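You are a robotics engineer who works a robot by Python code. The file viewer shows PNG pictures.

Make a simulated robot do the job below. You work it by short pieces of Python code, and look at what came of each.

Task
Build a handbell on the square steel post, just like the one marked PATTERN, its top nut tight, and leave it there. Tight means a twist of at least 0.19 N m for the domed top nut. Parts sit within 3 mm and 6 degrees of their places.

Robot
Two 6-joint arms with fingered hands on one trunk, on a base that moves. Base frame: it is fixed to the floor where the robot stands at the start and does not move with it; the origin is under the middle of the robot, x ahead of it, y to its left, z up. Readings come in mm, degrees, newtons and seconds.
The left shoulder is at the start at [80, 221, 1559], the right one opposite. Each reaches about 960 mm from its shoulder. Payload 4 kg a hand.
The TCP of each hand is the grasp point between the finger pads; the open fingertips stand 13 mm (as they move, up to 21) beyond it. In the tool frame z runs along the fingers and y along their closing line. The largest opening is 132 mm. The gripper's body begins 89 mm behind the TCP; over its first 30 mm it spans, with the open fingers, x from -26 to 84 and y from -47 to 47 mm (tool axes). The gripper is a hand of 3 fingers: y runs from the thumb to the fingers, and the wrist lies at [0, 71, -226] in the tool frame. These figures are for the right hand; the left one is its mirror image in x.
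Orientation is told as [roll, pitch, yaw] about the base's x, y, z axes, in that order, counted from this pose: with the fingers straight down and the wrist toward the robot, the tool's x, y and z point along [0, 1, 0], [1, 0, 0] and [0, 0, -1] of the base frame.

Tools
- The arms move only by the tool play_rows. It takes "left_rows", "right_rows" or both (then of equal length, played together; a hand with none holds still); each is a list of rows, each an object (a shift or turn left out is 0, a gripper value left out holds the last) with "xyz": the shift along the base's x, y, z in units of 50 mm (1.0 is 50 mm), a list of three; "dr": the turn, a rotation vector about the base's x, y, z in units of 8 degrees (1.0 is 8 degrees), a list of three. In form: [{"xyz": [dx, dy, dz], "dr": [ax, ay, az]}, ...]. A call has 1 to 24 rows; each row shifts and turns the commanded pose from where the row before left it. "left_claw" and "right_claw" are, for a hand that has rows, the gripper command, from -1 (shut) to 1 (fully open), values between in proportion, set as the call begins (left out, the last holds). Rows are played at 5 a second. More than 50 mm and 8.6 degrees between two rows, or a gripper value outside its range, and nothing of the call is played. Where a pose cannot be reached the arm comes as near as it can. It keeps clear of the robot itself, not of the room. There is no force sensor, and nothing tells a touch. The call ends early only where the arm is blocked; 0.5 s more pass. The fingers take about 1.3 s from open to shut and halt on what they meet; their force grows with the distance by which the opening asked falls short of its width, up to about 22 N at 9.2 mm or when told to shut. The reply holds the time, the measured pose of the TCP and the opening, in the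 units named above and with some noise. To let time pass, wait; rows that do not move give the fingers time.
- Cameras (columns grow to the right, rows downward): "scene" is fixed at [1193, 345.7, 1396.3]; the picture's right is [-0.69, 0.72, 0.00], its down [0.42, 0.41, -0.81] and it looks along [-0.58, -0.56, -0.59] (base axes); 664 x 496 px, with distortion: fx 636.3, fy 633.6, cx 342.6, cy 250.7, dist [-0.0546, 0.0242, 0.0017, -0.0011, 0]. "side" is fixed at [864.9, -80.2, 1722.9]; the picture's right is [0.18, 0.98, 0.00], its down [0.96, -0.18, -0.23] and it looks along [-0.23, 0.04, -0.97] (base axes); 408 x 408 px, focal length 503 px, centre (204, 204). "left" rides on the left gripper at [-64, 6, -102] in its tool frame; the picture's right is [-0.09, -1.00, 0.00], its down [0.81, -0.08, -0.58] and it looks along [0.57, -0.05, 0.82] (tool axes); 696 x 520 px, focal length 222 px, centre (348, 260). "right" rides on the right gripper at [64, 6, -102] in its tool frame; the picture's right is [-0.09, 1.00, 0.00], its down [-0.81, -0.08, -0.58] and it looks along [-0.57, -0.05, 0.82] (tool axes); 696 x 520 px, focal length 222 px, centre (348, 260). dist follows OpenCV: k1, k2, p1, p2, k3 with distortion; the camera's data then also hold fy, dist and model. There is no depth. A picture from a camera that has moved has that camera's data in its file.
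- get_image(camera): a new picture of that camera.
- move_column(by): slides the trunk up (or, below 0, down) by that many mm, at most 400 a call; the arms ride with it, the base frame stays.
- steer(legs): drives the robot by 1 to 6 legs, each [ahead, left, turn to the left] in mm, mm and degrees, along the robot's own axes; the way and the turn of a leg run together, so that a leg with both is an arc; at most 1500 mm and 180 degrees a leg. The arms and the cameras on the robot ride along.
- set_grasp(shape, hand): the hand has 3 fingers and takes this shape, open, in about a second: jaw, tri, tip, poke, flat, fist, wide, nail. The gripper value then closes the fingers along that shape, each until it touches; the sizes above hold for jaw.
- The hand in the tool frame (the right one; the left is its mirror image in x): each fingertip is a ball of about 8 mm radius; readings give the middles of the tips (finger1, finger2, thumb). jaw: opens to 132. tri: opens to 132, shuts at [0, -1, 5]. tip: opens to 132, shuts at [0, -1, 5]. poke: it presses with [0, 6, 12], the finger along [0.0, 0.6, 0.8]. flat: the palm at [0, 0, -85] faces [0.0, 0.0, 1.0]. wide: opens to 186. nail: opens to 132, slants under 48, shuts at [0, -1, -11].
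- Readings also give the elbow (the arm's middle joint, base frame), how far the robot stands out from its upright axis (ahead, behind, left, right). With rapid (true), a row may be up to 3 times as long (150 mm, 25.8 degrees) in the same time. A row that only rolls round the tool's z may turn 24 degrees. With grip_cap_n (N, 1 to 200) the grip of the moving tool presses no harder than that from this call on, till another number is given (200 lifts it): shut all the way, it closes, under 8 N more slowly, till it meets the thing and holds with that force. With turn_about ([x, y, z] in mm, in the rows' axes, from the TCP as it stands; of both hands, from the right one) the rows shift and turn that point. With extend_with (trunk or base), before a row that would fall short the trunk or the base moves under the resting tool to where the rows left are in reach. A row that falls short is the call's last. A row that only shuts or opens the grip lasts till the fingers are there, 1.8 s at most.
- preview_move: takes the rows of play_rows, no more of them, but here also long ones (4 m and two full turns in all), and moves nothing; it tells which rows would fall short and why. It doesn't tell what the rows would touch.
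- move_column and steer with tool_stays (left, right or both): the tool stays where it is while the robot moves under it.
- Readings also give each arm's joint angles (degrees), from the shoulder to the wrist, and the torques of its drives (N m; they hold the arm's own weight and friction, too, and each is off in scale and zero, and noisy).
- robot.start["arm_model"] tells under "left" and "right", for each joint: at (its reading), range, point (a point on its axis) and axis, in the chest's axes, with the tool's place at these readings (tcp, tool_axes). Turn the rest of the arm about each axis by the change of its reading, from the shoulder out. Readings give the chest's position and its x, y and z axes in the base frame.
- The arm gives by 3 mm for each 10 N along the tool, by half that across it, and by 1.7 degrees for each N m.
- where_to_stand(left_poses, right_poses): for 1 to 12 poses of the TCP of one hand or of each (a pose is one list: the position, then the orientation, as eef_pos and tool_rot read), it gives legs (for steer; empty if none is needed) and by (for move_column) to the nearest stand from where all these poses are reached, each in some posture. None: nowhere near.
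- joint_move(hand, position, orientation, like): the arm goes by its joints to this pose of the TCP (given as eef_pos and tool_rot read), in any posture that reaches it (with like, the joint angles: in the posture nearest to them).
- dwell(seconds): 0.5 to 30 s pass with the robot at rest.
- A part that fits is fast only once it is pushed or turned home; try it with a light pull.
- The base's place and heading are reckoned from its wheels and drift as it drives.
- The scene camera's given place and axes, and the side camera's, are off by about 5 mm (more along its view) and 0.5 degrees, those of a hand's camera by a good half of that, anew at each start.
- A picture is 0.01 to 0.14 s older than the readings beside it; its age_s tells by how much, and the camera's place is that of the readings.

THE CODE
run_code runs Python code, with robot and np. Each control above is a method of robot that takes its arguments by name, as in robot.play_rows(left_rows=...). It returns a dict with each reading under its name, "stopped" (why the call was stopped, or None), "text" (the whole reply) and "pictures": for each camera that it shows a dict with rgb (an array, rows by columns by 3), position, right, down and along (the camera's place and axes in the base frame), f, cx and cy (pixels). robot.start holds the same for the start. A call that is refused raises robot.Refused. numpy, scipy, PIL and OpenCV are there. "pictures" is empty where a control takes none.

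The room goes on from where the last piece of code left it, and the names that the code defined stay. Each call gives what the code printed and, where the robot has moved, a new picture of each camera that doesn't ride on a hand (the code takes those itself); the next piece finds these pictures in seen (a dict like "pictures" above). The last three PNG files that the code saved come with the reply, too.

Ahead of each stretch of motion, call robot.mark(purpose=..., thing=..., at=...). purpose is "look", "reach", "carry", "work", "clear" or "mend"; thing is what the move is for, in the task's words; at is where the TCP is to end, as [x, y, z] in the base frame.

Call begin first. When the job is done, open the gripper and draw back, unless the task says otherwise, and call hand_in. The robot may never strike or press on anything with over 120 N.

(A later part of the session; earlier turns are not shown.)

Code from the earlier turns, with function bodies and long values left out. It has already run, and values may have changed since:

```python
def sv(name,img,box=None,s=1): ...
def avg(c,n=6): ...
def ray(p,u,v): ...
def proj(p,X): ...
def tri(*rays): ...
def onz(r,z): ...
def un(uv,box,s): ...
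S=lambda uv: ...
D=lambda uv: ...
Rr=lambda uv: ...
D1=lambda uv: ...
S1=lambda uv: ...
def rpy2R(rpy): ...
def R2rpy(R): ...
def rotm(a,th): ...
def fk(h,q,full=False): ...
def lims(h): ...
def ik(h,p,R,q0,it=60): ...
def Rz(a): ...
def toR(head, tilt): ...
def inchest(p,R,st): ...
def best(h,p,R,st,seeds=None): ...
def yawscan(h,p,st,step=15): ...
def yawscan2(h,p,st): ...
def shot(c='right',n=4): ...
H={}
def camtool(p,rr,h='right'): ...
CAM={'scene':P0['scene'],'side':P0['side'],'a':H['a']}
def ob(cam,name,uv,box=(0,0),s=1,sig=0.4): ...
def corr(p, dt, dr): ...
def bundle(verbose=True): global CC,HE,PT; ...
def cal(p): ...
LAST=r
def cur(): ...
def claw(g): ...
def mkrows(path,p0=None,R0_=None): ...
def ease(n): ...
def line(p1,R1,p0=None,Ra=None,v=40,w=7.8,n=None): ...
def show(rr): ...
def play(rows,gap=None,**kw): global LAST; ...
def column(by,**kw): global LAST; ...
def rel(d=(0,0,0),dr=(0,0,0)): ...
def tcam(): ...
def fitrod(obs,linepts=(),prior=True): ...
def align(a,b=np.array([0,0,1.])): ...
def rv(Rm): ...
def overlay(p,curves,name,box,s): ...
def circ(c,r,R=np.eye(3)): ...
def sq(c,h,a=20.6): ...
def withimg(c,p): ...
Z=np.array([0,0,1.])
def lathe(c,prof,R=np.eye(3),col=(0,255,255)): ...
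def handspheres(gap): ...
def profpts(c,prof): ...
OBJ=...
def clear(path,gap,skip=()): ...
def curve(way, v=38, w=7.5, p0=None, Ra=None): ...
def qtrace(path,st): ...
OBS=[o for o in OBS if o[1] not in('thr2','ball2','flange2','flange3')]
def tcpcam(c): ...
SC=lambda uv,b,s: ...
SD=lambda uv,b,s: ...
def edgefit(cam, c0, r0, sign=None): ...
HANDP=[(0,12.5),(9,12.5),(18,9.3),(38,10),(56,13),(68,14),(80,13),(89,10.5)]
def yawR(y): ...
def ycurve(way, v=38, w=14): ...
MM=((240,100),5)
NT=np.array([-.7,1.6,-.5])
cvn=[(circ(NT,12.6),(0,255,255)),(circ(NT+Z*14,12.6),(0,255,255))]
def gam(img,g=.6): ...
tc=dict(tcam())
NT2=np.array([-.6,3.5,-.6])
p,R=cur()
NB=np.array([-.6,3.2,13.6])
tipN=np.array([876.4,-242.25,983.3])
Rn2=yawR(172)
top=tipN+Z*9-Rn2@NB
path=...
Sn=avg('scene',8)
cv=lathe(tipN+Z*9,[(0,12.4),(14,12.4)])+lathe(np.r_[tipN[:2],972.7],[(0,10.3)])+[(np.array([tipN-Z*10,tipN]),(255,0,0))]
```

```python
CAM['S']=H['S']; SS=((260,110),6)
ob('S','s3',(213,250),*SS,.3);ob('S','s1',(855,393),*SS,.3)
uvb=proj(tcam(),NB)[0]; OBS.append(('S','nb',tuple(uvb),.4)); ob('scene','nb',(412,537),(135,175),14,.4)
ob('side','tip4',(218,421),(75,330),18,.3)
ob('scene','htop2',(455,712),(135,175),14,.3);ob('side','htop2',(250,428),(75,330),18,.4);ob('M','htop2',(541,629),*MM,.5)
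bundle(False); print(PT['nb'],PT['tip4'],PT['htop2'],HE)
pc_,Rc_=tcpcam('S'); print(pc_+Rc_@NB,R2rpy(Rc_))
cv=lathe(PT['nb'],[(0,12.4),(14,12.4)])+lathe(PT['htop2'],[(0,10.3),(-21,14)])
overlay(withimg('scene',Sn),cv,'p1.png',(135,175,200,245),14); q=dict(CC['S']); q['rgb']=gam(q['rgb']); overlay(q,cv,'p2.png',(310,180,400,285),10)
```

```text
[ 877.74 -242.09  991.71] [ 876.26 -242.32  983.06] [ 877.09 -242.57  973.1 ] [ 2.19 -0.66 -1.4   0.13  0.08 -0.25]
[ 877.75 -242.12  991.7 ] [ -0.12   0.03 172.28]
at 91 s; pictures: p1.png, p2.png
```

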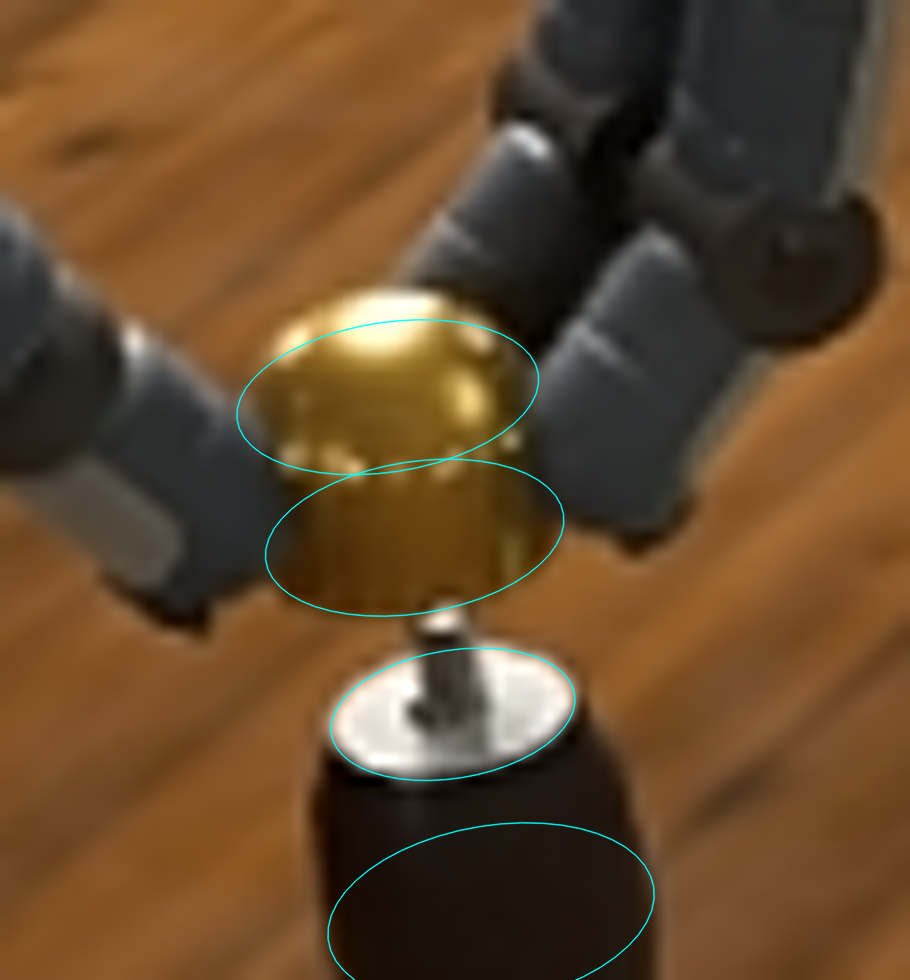

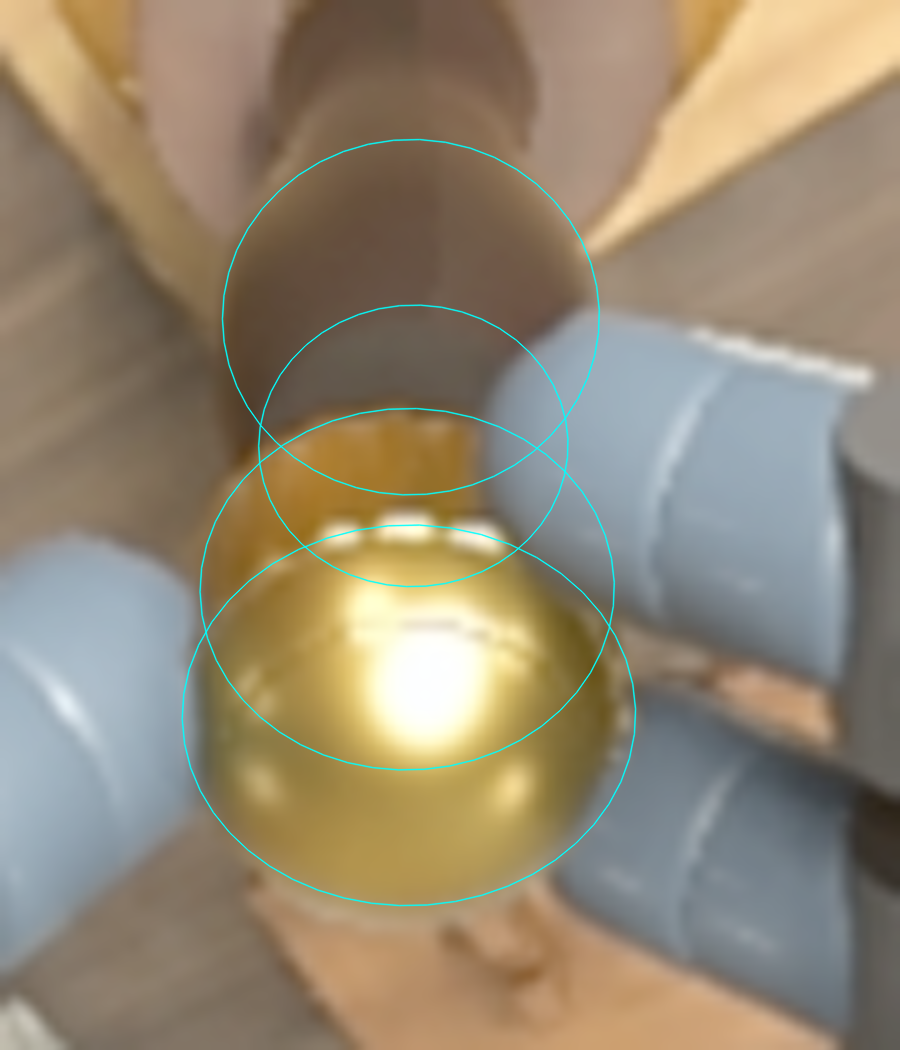

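```python
tipN=PT['tip4'].copy()
def look(zb,name='p',n=6):
    global Sn,Hn
    Hn=shot(n=n); Sn=avg('scene',n)
    cv=lathe(np.r_[tipN[:2],zb],[(0,12.4),(14,12.4)])+lathe(PT['htop2'],[(0,10.3),(-21,14)])
    q=withimg('scene',Sn); q['rgb']=gam(q['rgb'],.75); overlay(q,cv,name+'1.png',(135,180,200,250),14)
    tc=dict(tcam()); tc['rgb']=gam(Hn['rgb']); overlay(tc,[(circ(NB,12.4),(0,255,255)),(circ(NB-Z*14,12.4),(0,255,255))],name+'2.png',(305,180,400,290),9)
play([rel((-1.4,-.2,-4)),rel((0,0,-3)),rel((0,0,-2.3)),rel((0,0,-2))])
look(980.4)
```

```text
t 92.2 stopped None pos [878.4, -243.3, 994.8] rot [-0.1, 0.1, 172.3] gap 17.5 tips [[11.1, 16.4, 5.1], [-11.5, 18.1, 6.2], [-0.4, -15.1, 4.8]]
   q [12.2, 13.5, 0.0, 81.7, -11.8, -56.5, -161.4] tq [4.16, 14.82, -1.27, 11.86, -0.29, 0.23, 0.02] chest [195.3, -118.3, 1585.7]
at 92 s; pictures: scene, side, p1.png, p2.png
```

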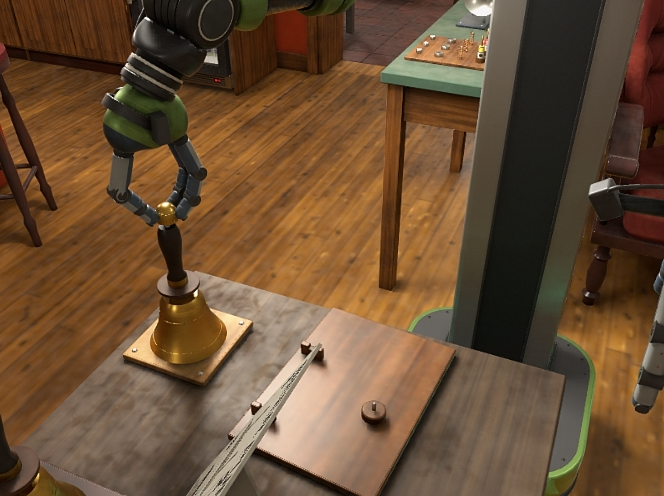

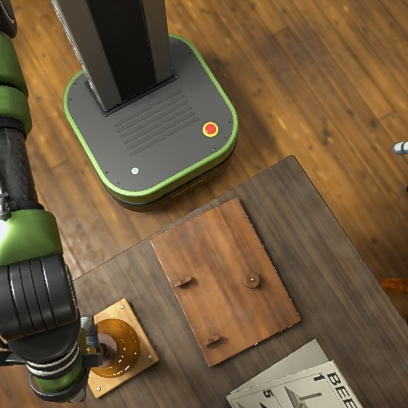

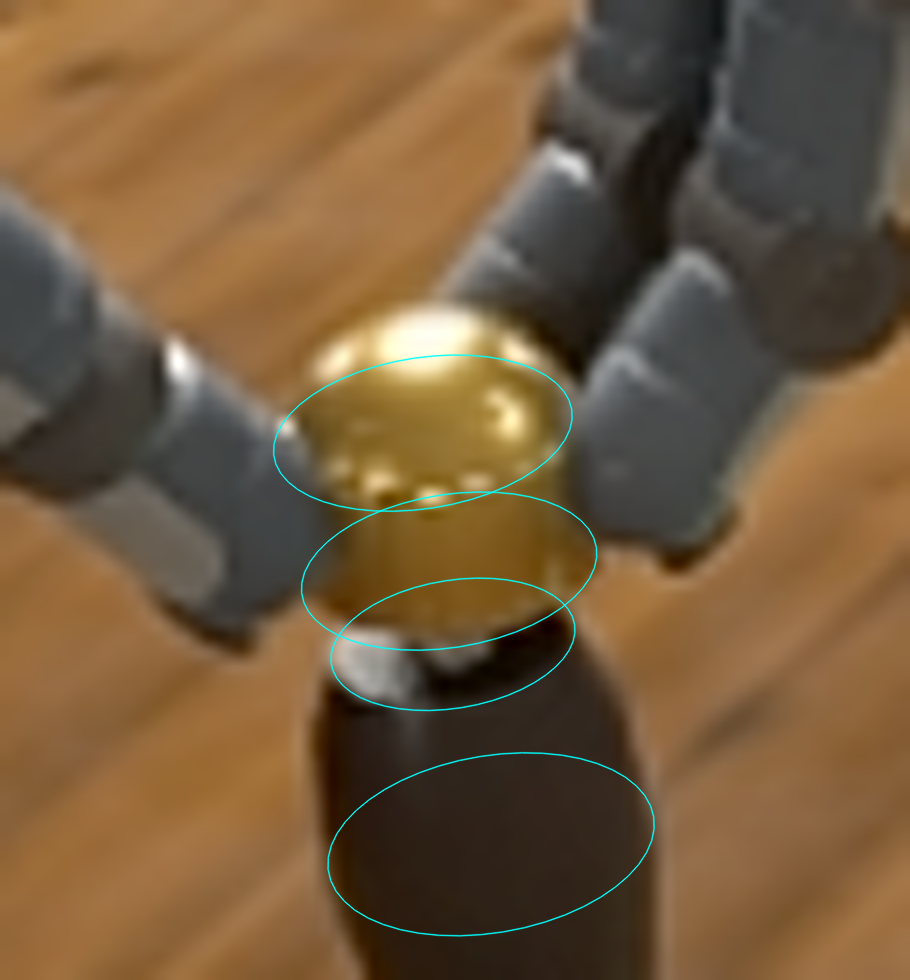

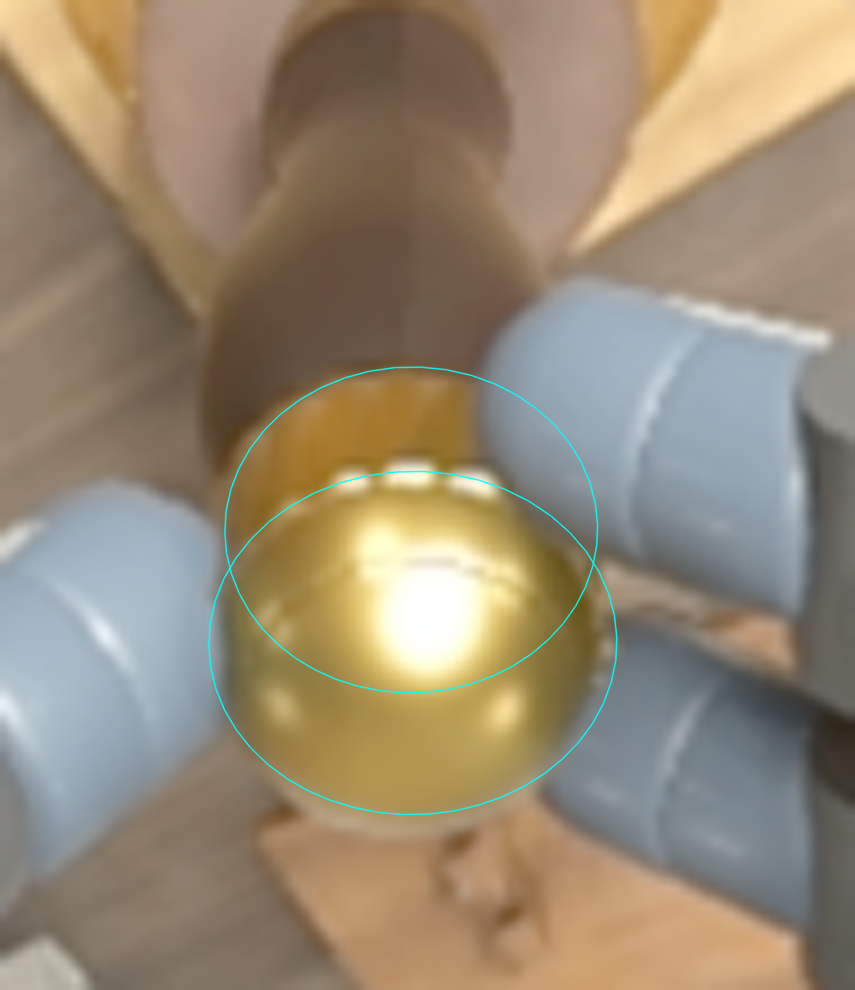

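```python
play([rel((.3,0,-1.5)),rel((0,0,-1.5))])
look(978.4)
```

```text
t 92.8 stopped None pos [877.8, -243.7, 992.1] rot [-0.1, 0.1, 172.3] gap 17.4 tips [[11.1, 16.4, 5.1], [-11.4, 17.5, 5.4], [-0.4, -15.1, 4.8]]
   q [12.2, 13.4, 0.0, 81.4, -11.9, -56.2, -161.3] tq [3.25, 13.79, -1.33, 10.53, -0.45, 0.19, -0.02] chest [195.4, -118.3, 1585.7]
at 93 s; pictures: scene, side, p1.png, p2.png
```

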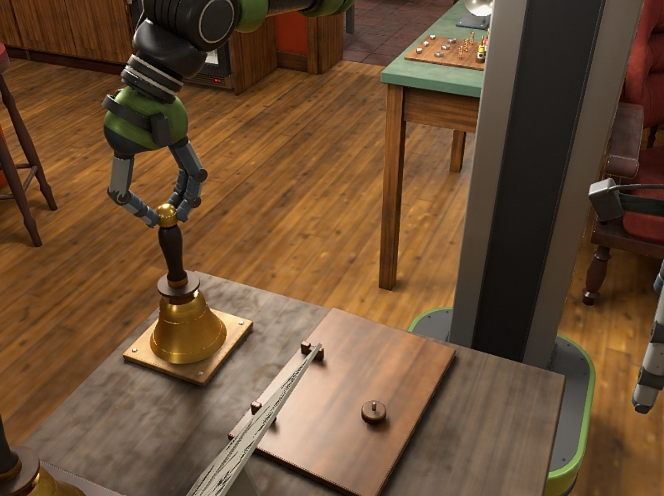

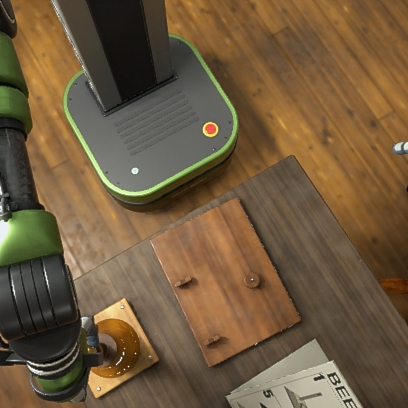

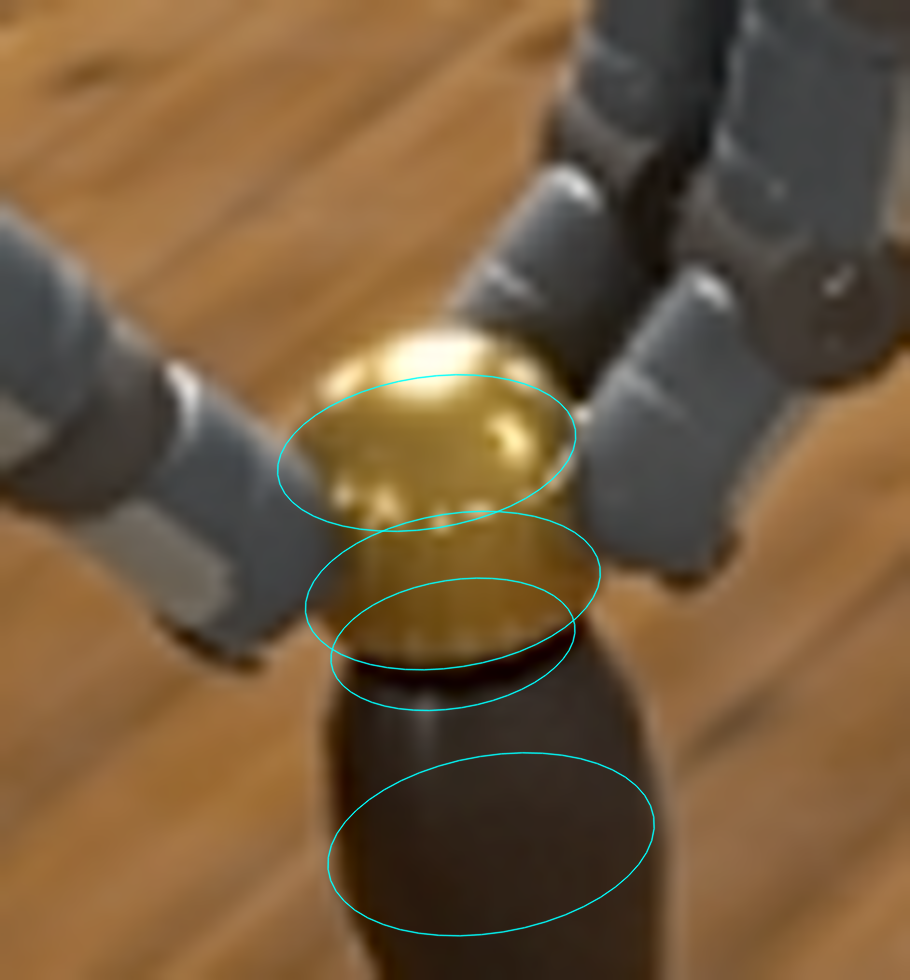

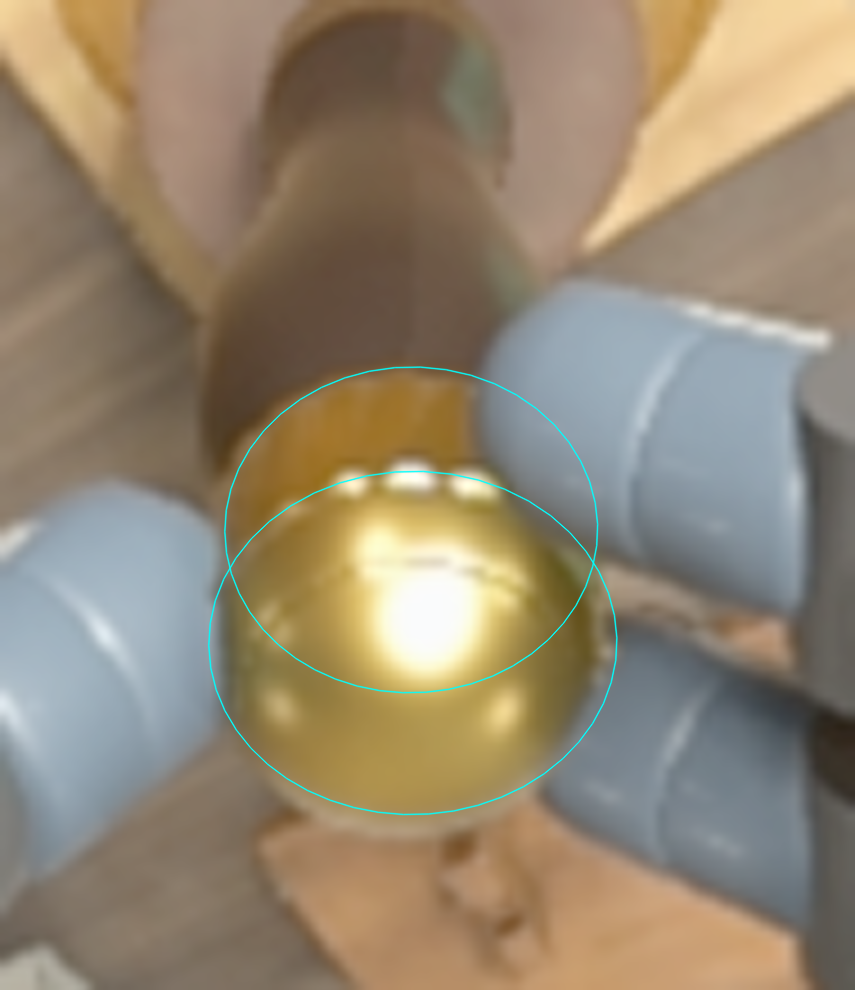

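```python
def screwrows(deg,dz,step=8.4,extra=(0,0,0),axis=NB):
    # turn by deg about the nut's upright axis, sinking dz in all
    p,R=cur(); c=R@axis; c[2]=0
    n=int(np.ceil(abs(deg)/step)); rows=[]; a=deg/n
    for i in range(n):
        c2=Rz(a)@c; rows.append(rel(c-c2-Z*dz/n+(np.array(extra) if i==0 else 0),(0,0,a))); c=c2
    return rows
robot.mark(purpose='work',thing='domed top nut',at=[876,-242,987])
rows=screwrows(-126,.7,extra=(.4,-.4,-.8))
print(robot.preview_move(right_rows=rows)['text'])
play(rows); look(978.4)
```

```text
every row is in reach
right fingertips at the last pose, as now bent (base frame): [[875.0, -225.0, 987.0], [893.0, -241.0, 987.0], [862.0, -256.0, 988.0]]
t 96.2 stopped None pos [873.1, -244.1, 992.9] rot [-0.3, 0.3, 46.3] gap 17.4 tips [[12.2, 15.7, 4.0], [-11.4, 17.5, 5.4], [-0.4, -15.1, 4.8]]
   q [9.6, 36.6, 0.0, 44.9, -24.7, -113.5, -39.2] tq [3.87, 19.17, -0.26, 8.43, -0.6, -0.45, 0.03] chest [195.8, -117.9, 1585.7]
at 96 s; pictures: scene, side, p1.png, p2.png
```

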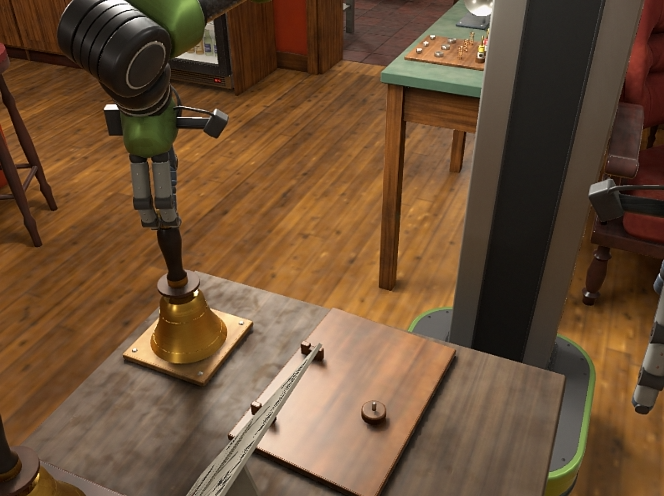

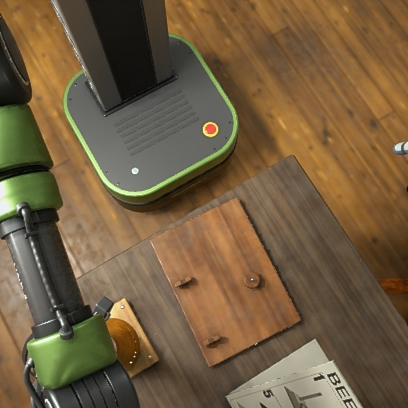

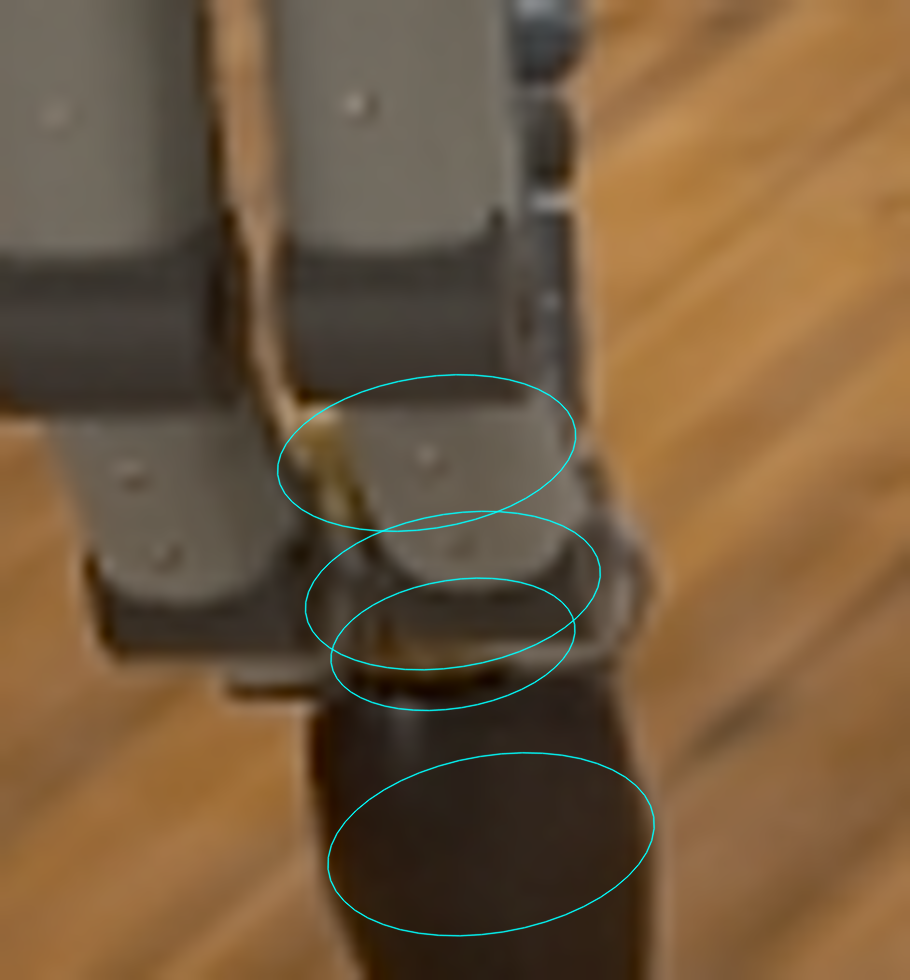

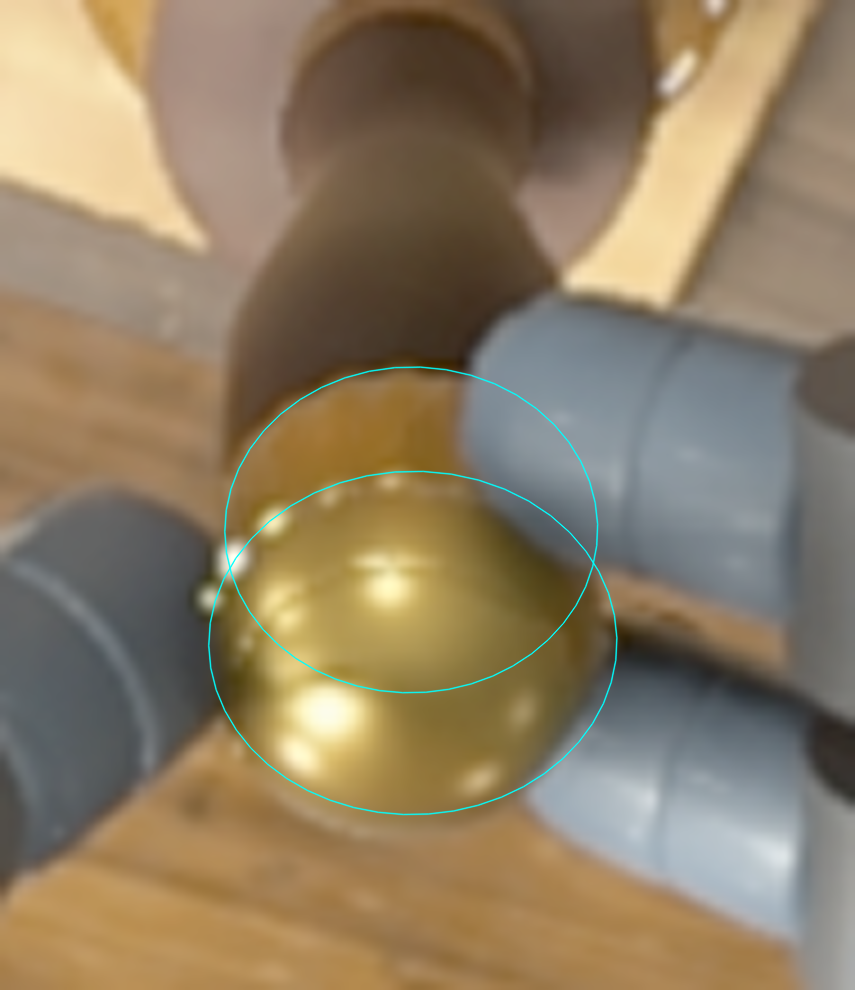

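```python
print([l for l in LAST['text'].split('\n') if 'allow' in l])
for dz,ex in [(1.2,(0,0,0)),(2,(0,0,0)),(2,(0,0,-1)),(2,(1,0,-1))]:
    rows=screwrows(-201,dz,extra=ex); print(dz,ex,robot.preview_move(right_rows=rows)['text'].split('\n')[0])
```

```text
["right joints allow a turn about the tool's z of: [20.0, -130.0]"]
1.2 (0, 0, 0) every row is in reach
2 (0, 0, 0) every row is in reach
2 (0, 0, -1) every row is in reach
2 (1, 0, -1) every row is in reach
at 96 s; pictures: scene, side
```

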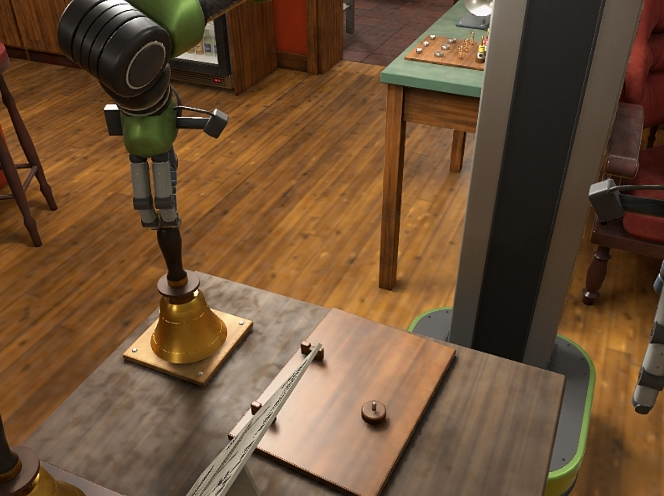

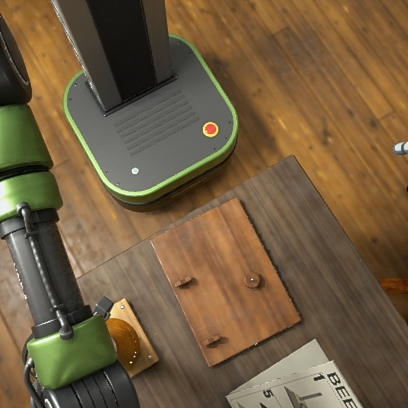

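```python
play(screwrows(-201,1.6,extra=(0,0,-.3))); look(976)
print([l for l in LAST['text'].split('\n') if 'allow' in l])
```

```text
t 101.6 stopped None pos [879.4, -241.9, 991.0] rot [-0.1, 0.0, -154.9] gap 17.5 tips [[12.2, 15.7, 4.0], [-11.4, 17.5, 5.4], [-0.4, -15.1, 4.8]]
   q [16.9, 14.1, 0.0, 80.1, 16.8, -57.3, 153.6] tq [2.93, 12.38, -1.14, 10.18, 0.13, 0.15, 0.01] chest [194.8, -118.5, 1585.7]
["right joints allow a turn about the tool's z of: [10.0, -330.0]"]
at 102 s; pictures: scene, side, p1.png, p2.png
```

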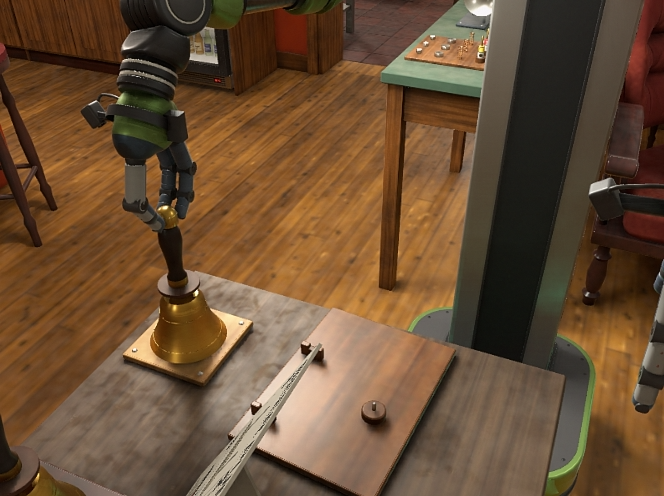

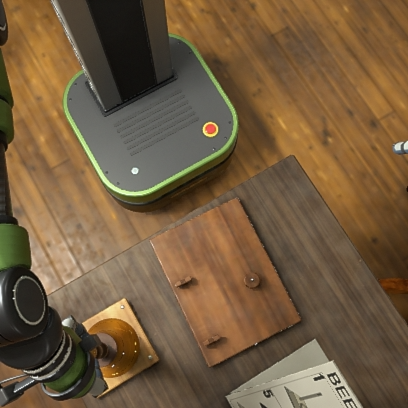

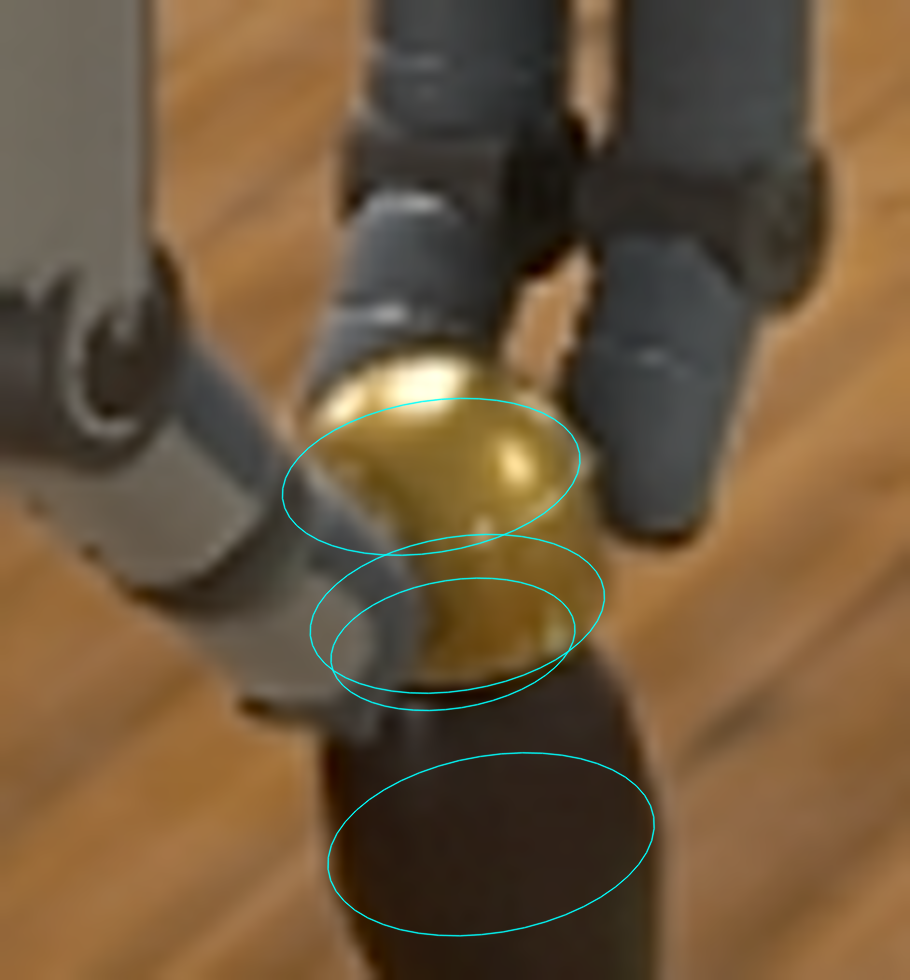

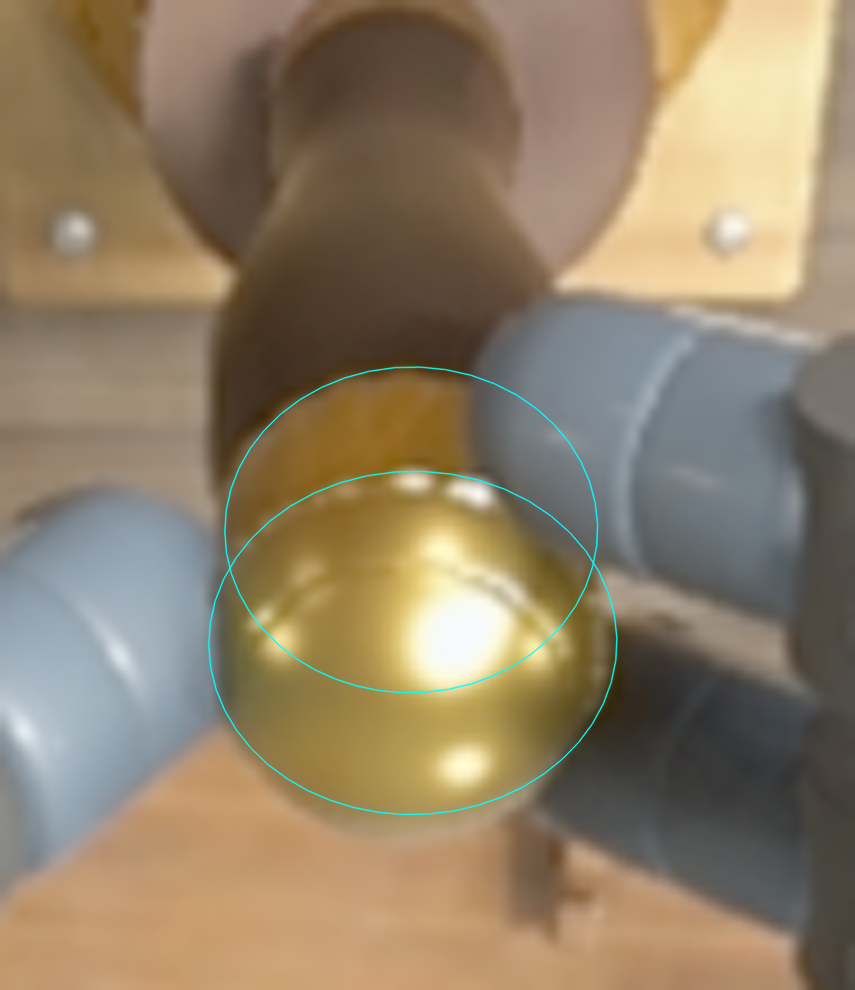

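```python
def unwind(deg,step=15):
    p,R=cur(); n=int(np.ceil(deg/step)); w=np.ones(n); w[0]=w[-1]=.6; w*=deg/w.sum()
    return [rel((0,0,0),-R[:,2]*a) for a in w]
p,R=cur(); print(R[:,2])
rows=[rel((0,0,.8)),rel()]+unwind(326,15.5); print(len(rows))
print(robot.preview_move(right_rows=rows)['text'].split('\n')[0])
```

```text
[-0.  0. -1.]
24
every row is in reach
at 102 s; pictures: scene, side
```

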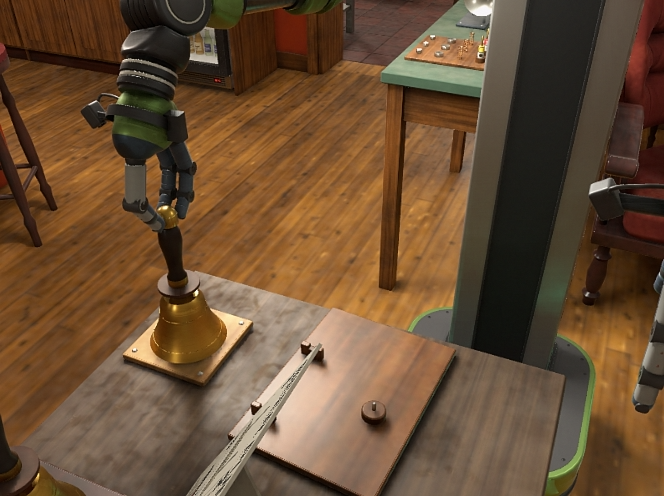

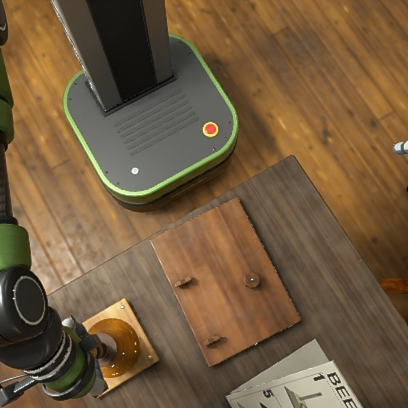

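```python
play([rel()],gap=56)
look(976.8,'o'); So_=Sn
play(unwind(326,15)); look(976.8)
sv('p3.png',gam(So_['rgb'],.75),(135,180,200,250),14)
```

```text
t 103.0 stopped None pos [879.5, -242.9, 989.2] rot [-0.2, 0.0, -155.0] gap 55.2 tips [[11.9, 34.7, 4.6], [-11.8, 34.9, 4.6], [-0.3, -37.4, 3.8]]
   q [16.9, 14.0, 0.0, 79.8, 16.8, -57.0, 153.7] tq [3.0, 14.68, -1.12, 10.1, 0.06, 0.26, -0.11] chest [195.1, -118.4, 1585.7]
t 108.0 stopped None pos [879.4, -242.8, 989.6] rot [0.2, 0.2, 171.2] gap 55.2 tips [[12.3, 35.3, 4.8], [-11.8, 34.9, 4.6], [-0.3, -37.4, 3.8]]
   q [11.7, 13.5, 0.0, 80.5, -13.4, -55.7, -159.0] tq [3.56, 15.02, -1.02, 11.49, -0.22, 0.26, -0.05] chest [195.2, -118.3, 1585.7]
at 108 s; pictures: scene, side, p1.png, p2.png, p3.png
```

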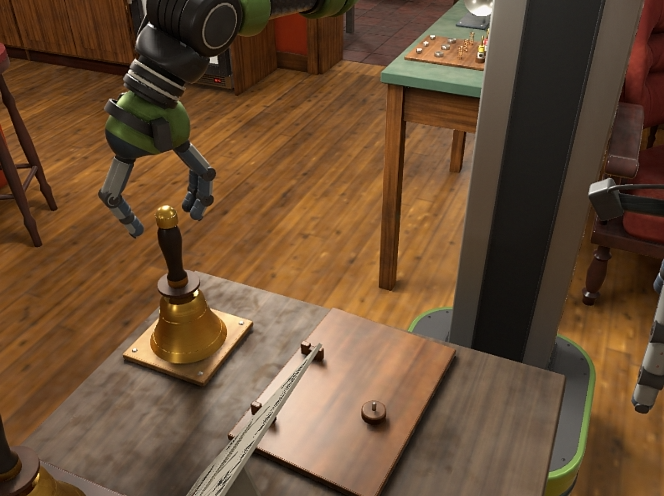

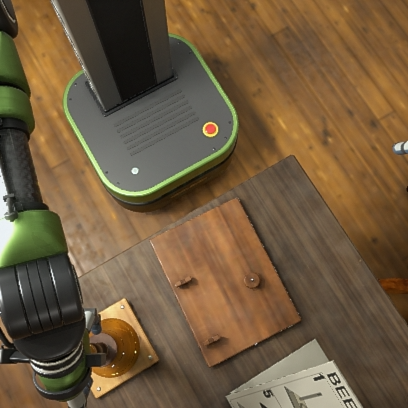

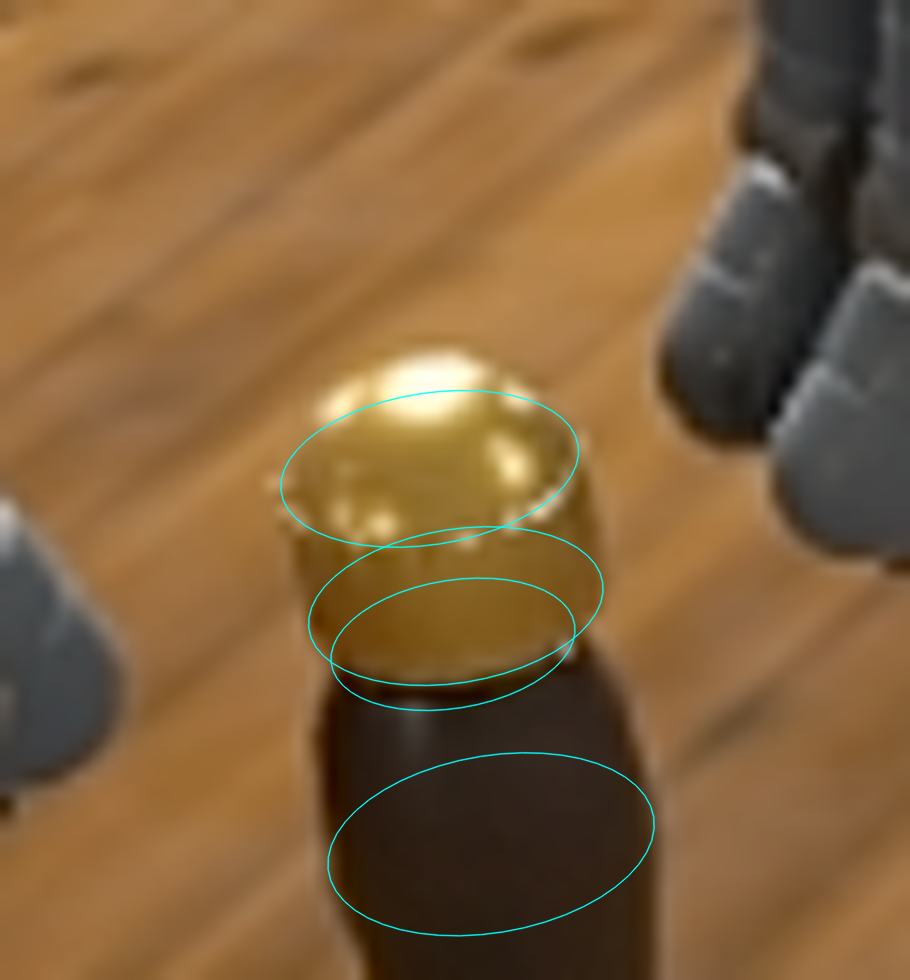

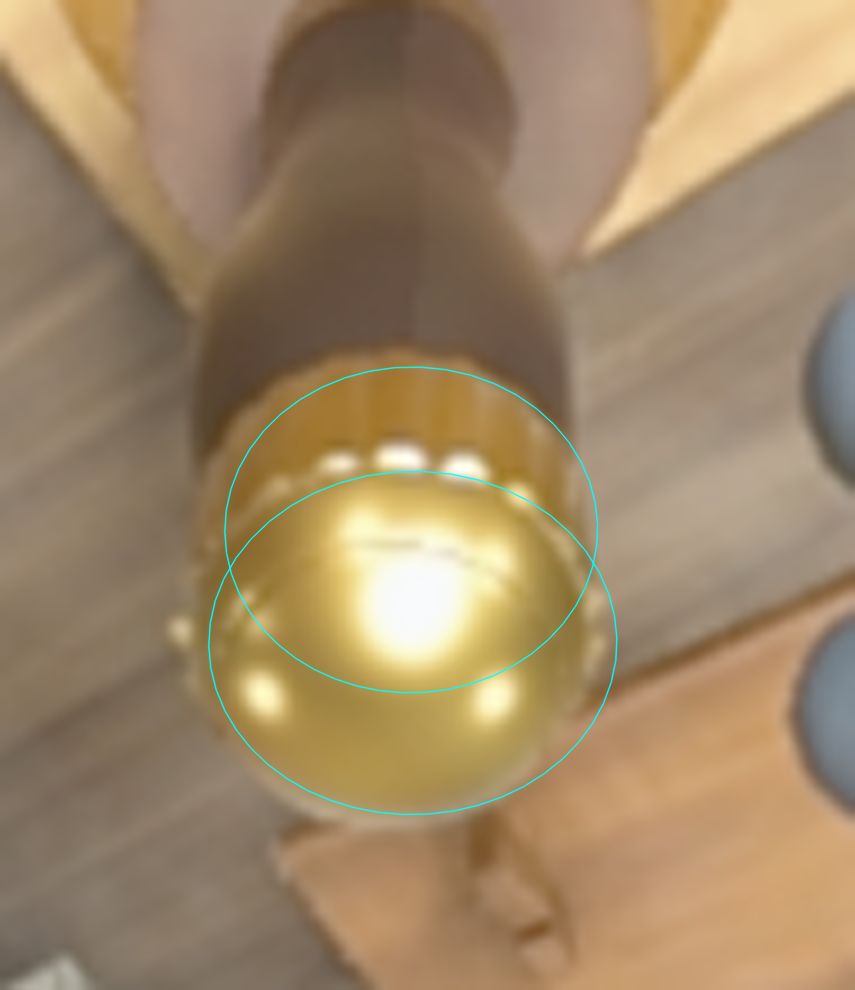

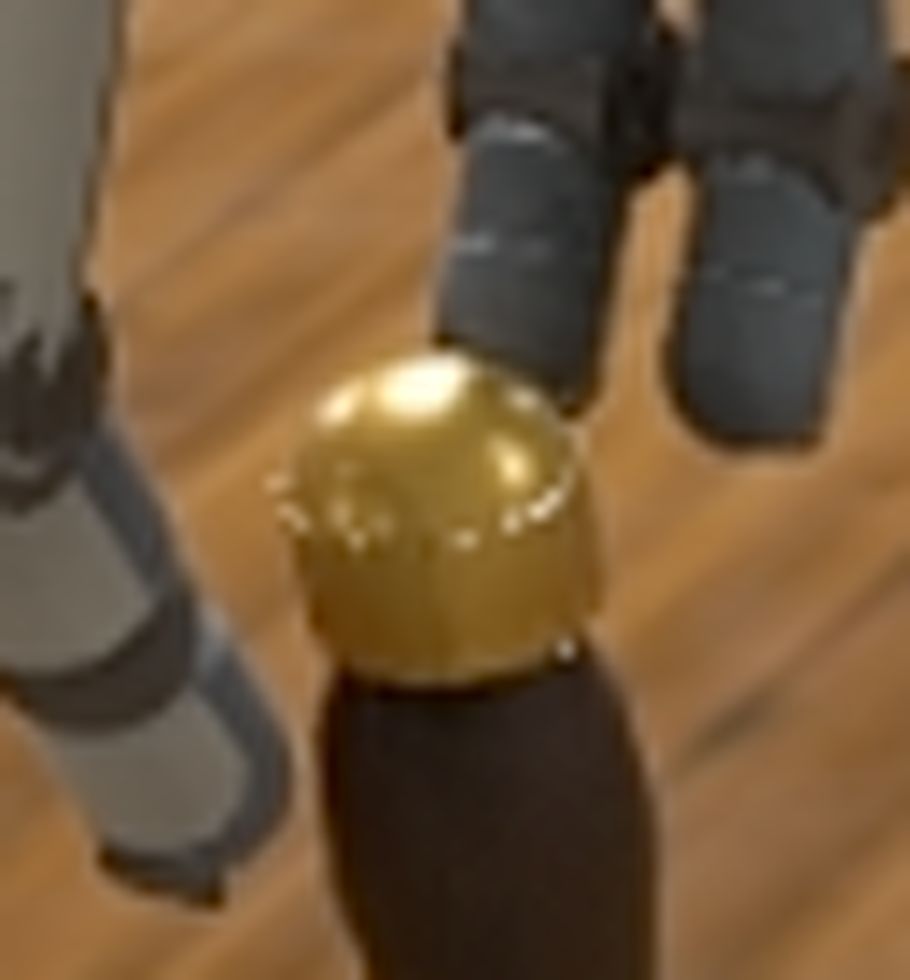

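```python
p,R=cur()
play([rel(R@np.array([1.2,-.7,0])),rel(),rel(),rel(),rel()],gap=0,grip_cap_n=22)
look(976.8,'o'); H['T']=Hn
NB=np.array([-.7,2.9,13.0])
play(screwrows(-168,1.3,extra=(0,0,-.3))); look(975.6); H['U']=Hn
sv('p3.png',gam(H['T']['rgb']),(305,180,400,290),9)
```

```text
t 109.5 stopped None pos [878.7, -243.5, 988.5] rot [0.0, 0.3, 170.9] gap 18.2 tips [[12.0, 18.4, 6.4], [-12.0, 19.1, 5.0], [-0.5, -17.0, 3.7]]
   q [11.8, 13.6, 0.0, 80.4, -13.4, -55.7, -159.1] tq [2.88, 14.67, -0.53, 12.27, -0.35, 0.36, -0.15] chest [195.0, -118.3, 1585.7]
t 114.1 stopped None pos [874.4, -241.2, 988.0] rot [-0.1, 0.4, 3.2] gap 16.4 tips [[12.7, 16.3, 5.0], [-11.8, 15.8, 4.9], [-0.3, -14.2, 3.0]]
   q [14.2, 42.9, 0.0, 32.9, 1.8, -115.9, 2.8] tq [3.64, 20.39, -0.25, 7.87, -0.05, -0.34, -0.03] chest [195.6, -118.4, 1585.7]
at 114 s; pictures: scene, side, p1.png, p2.png, p3.png
```

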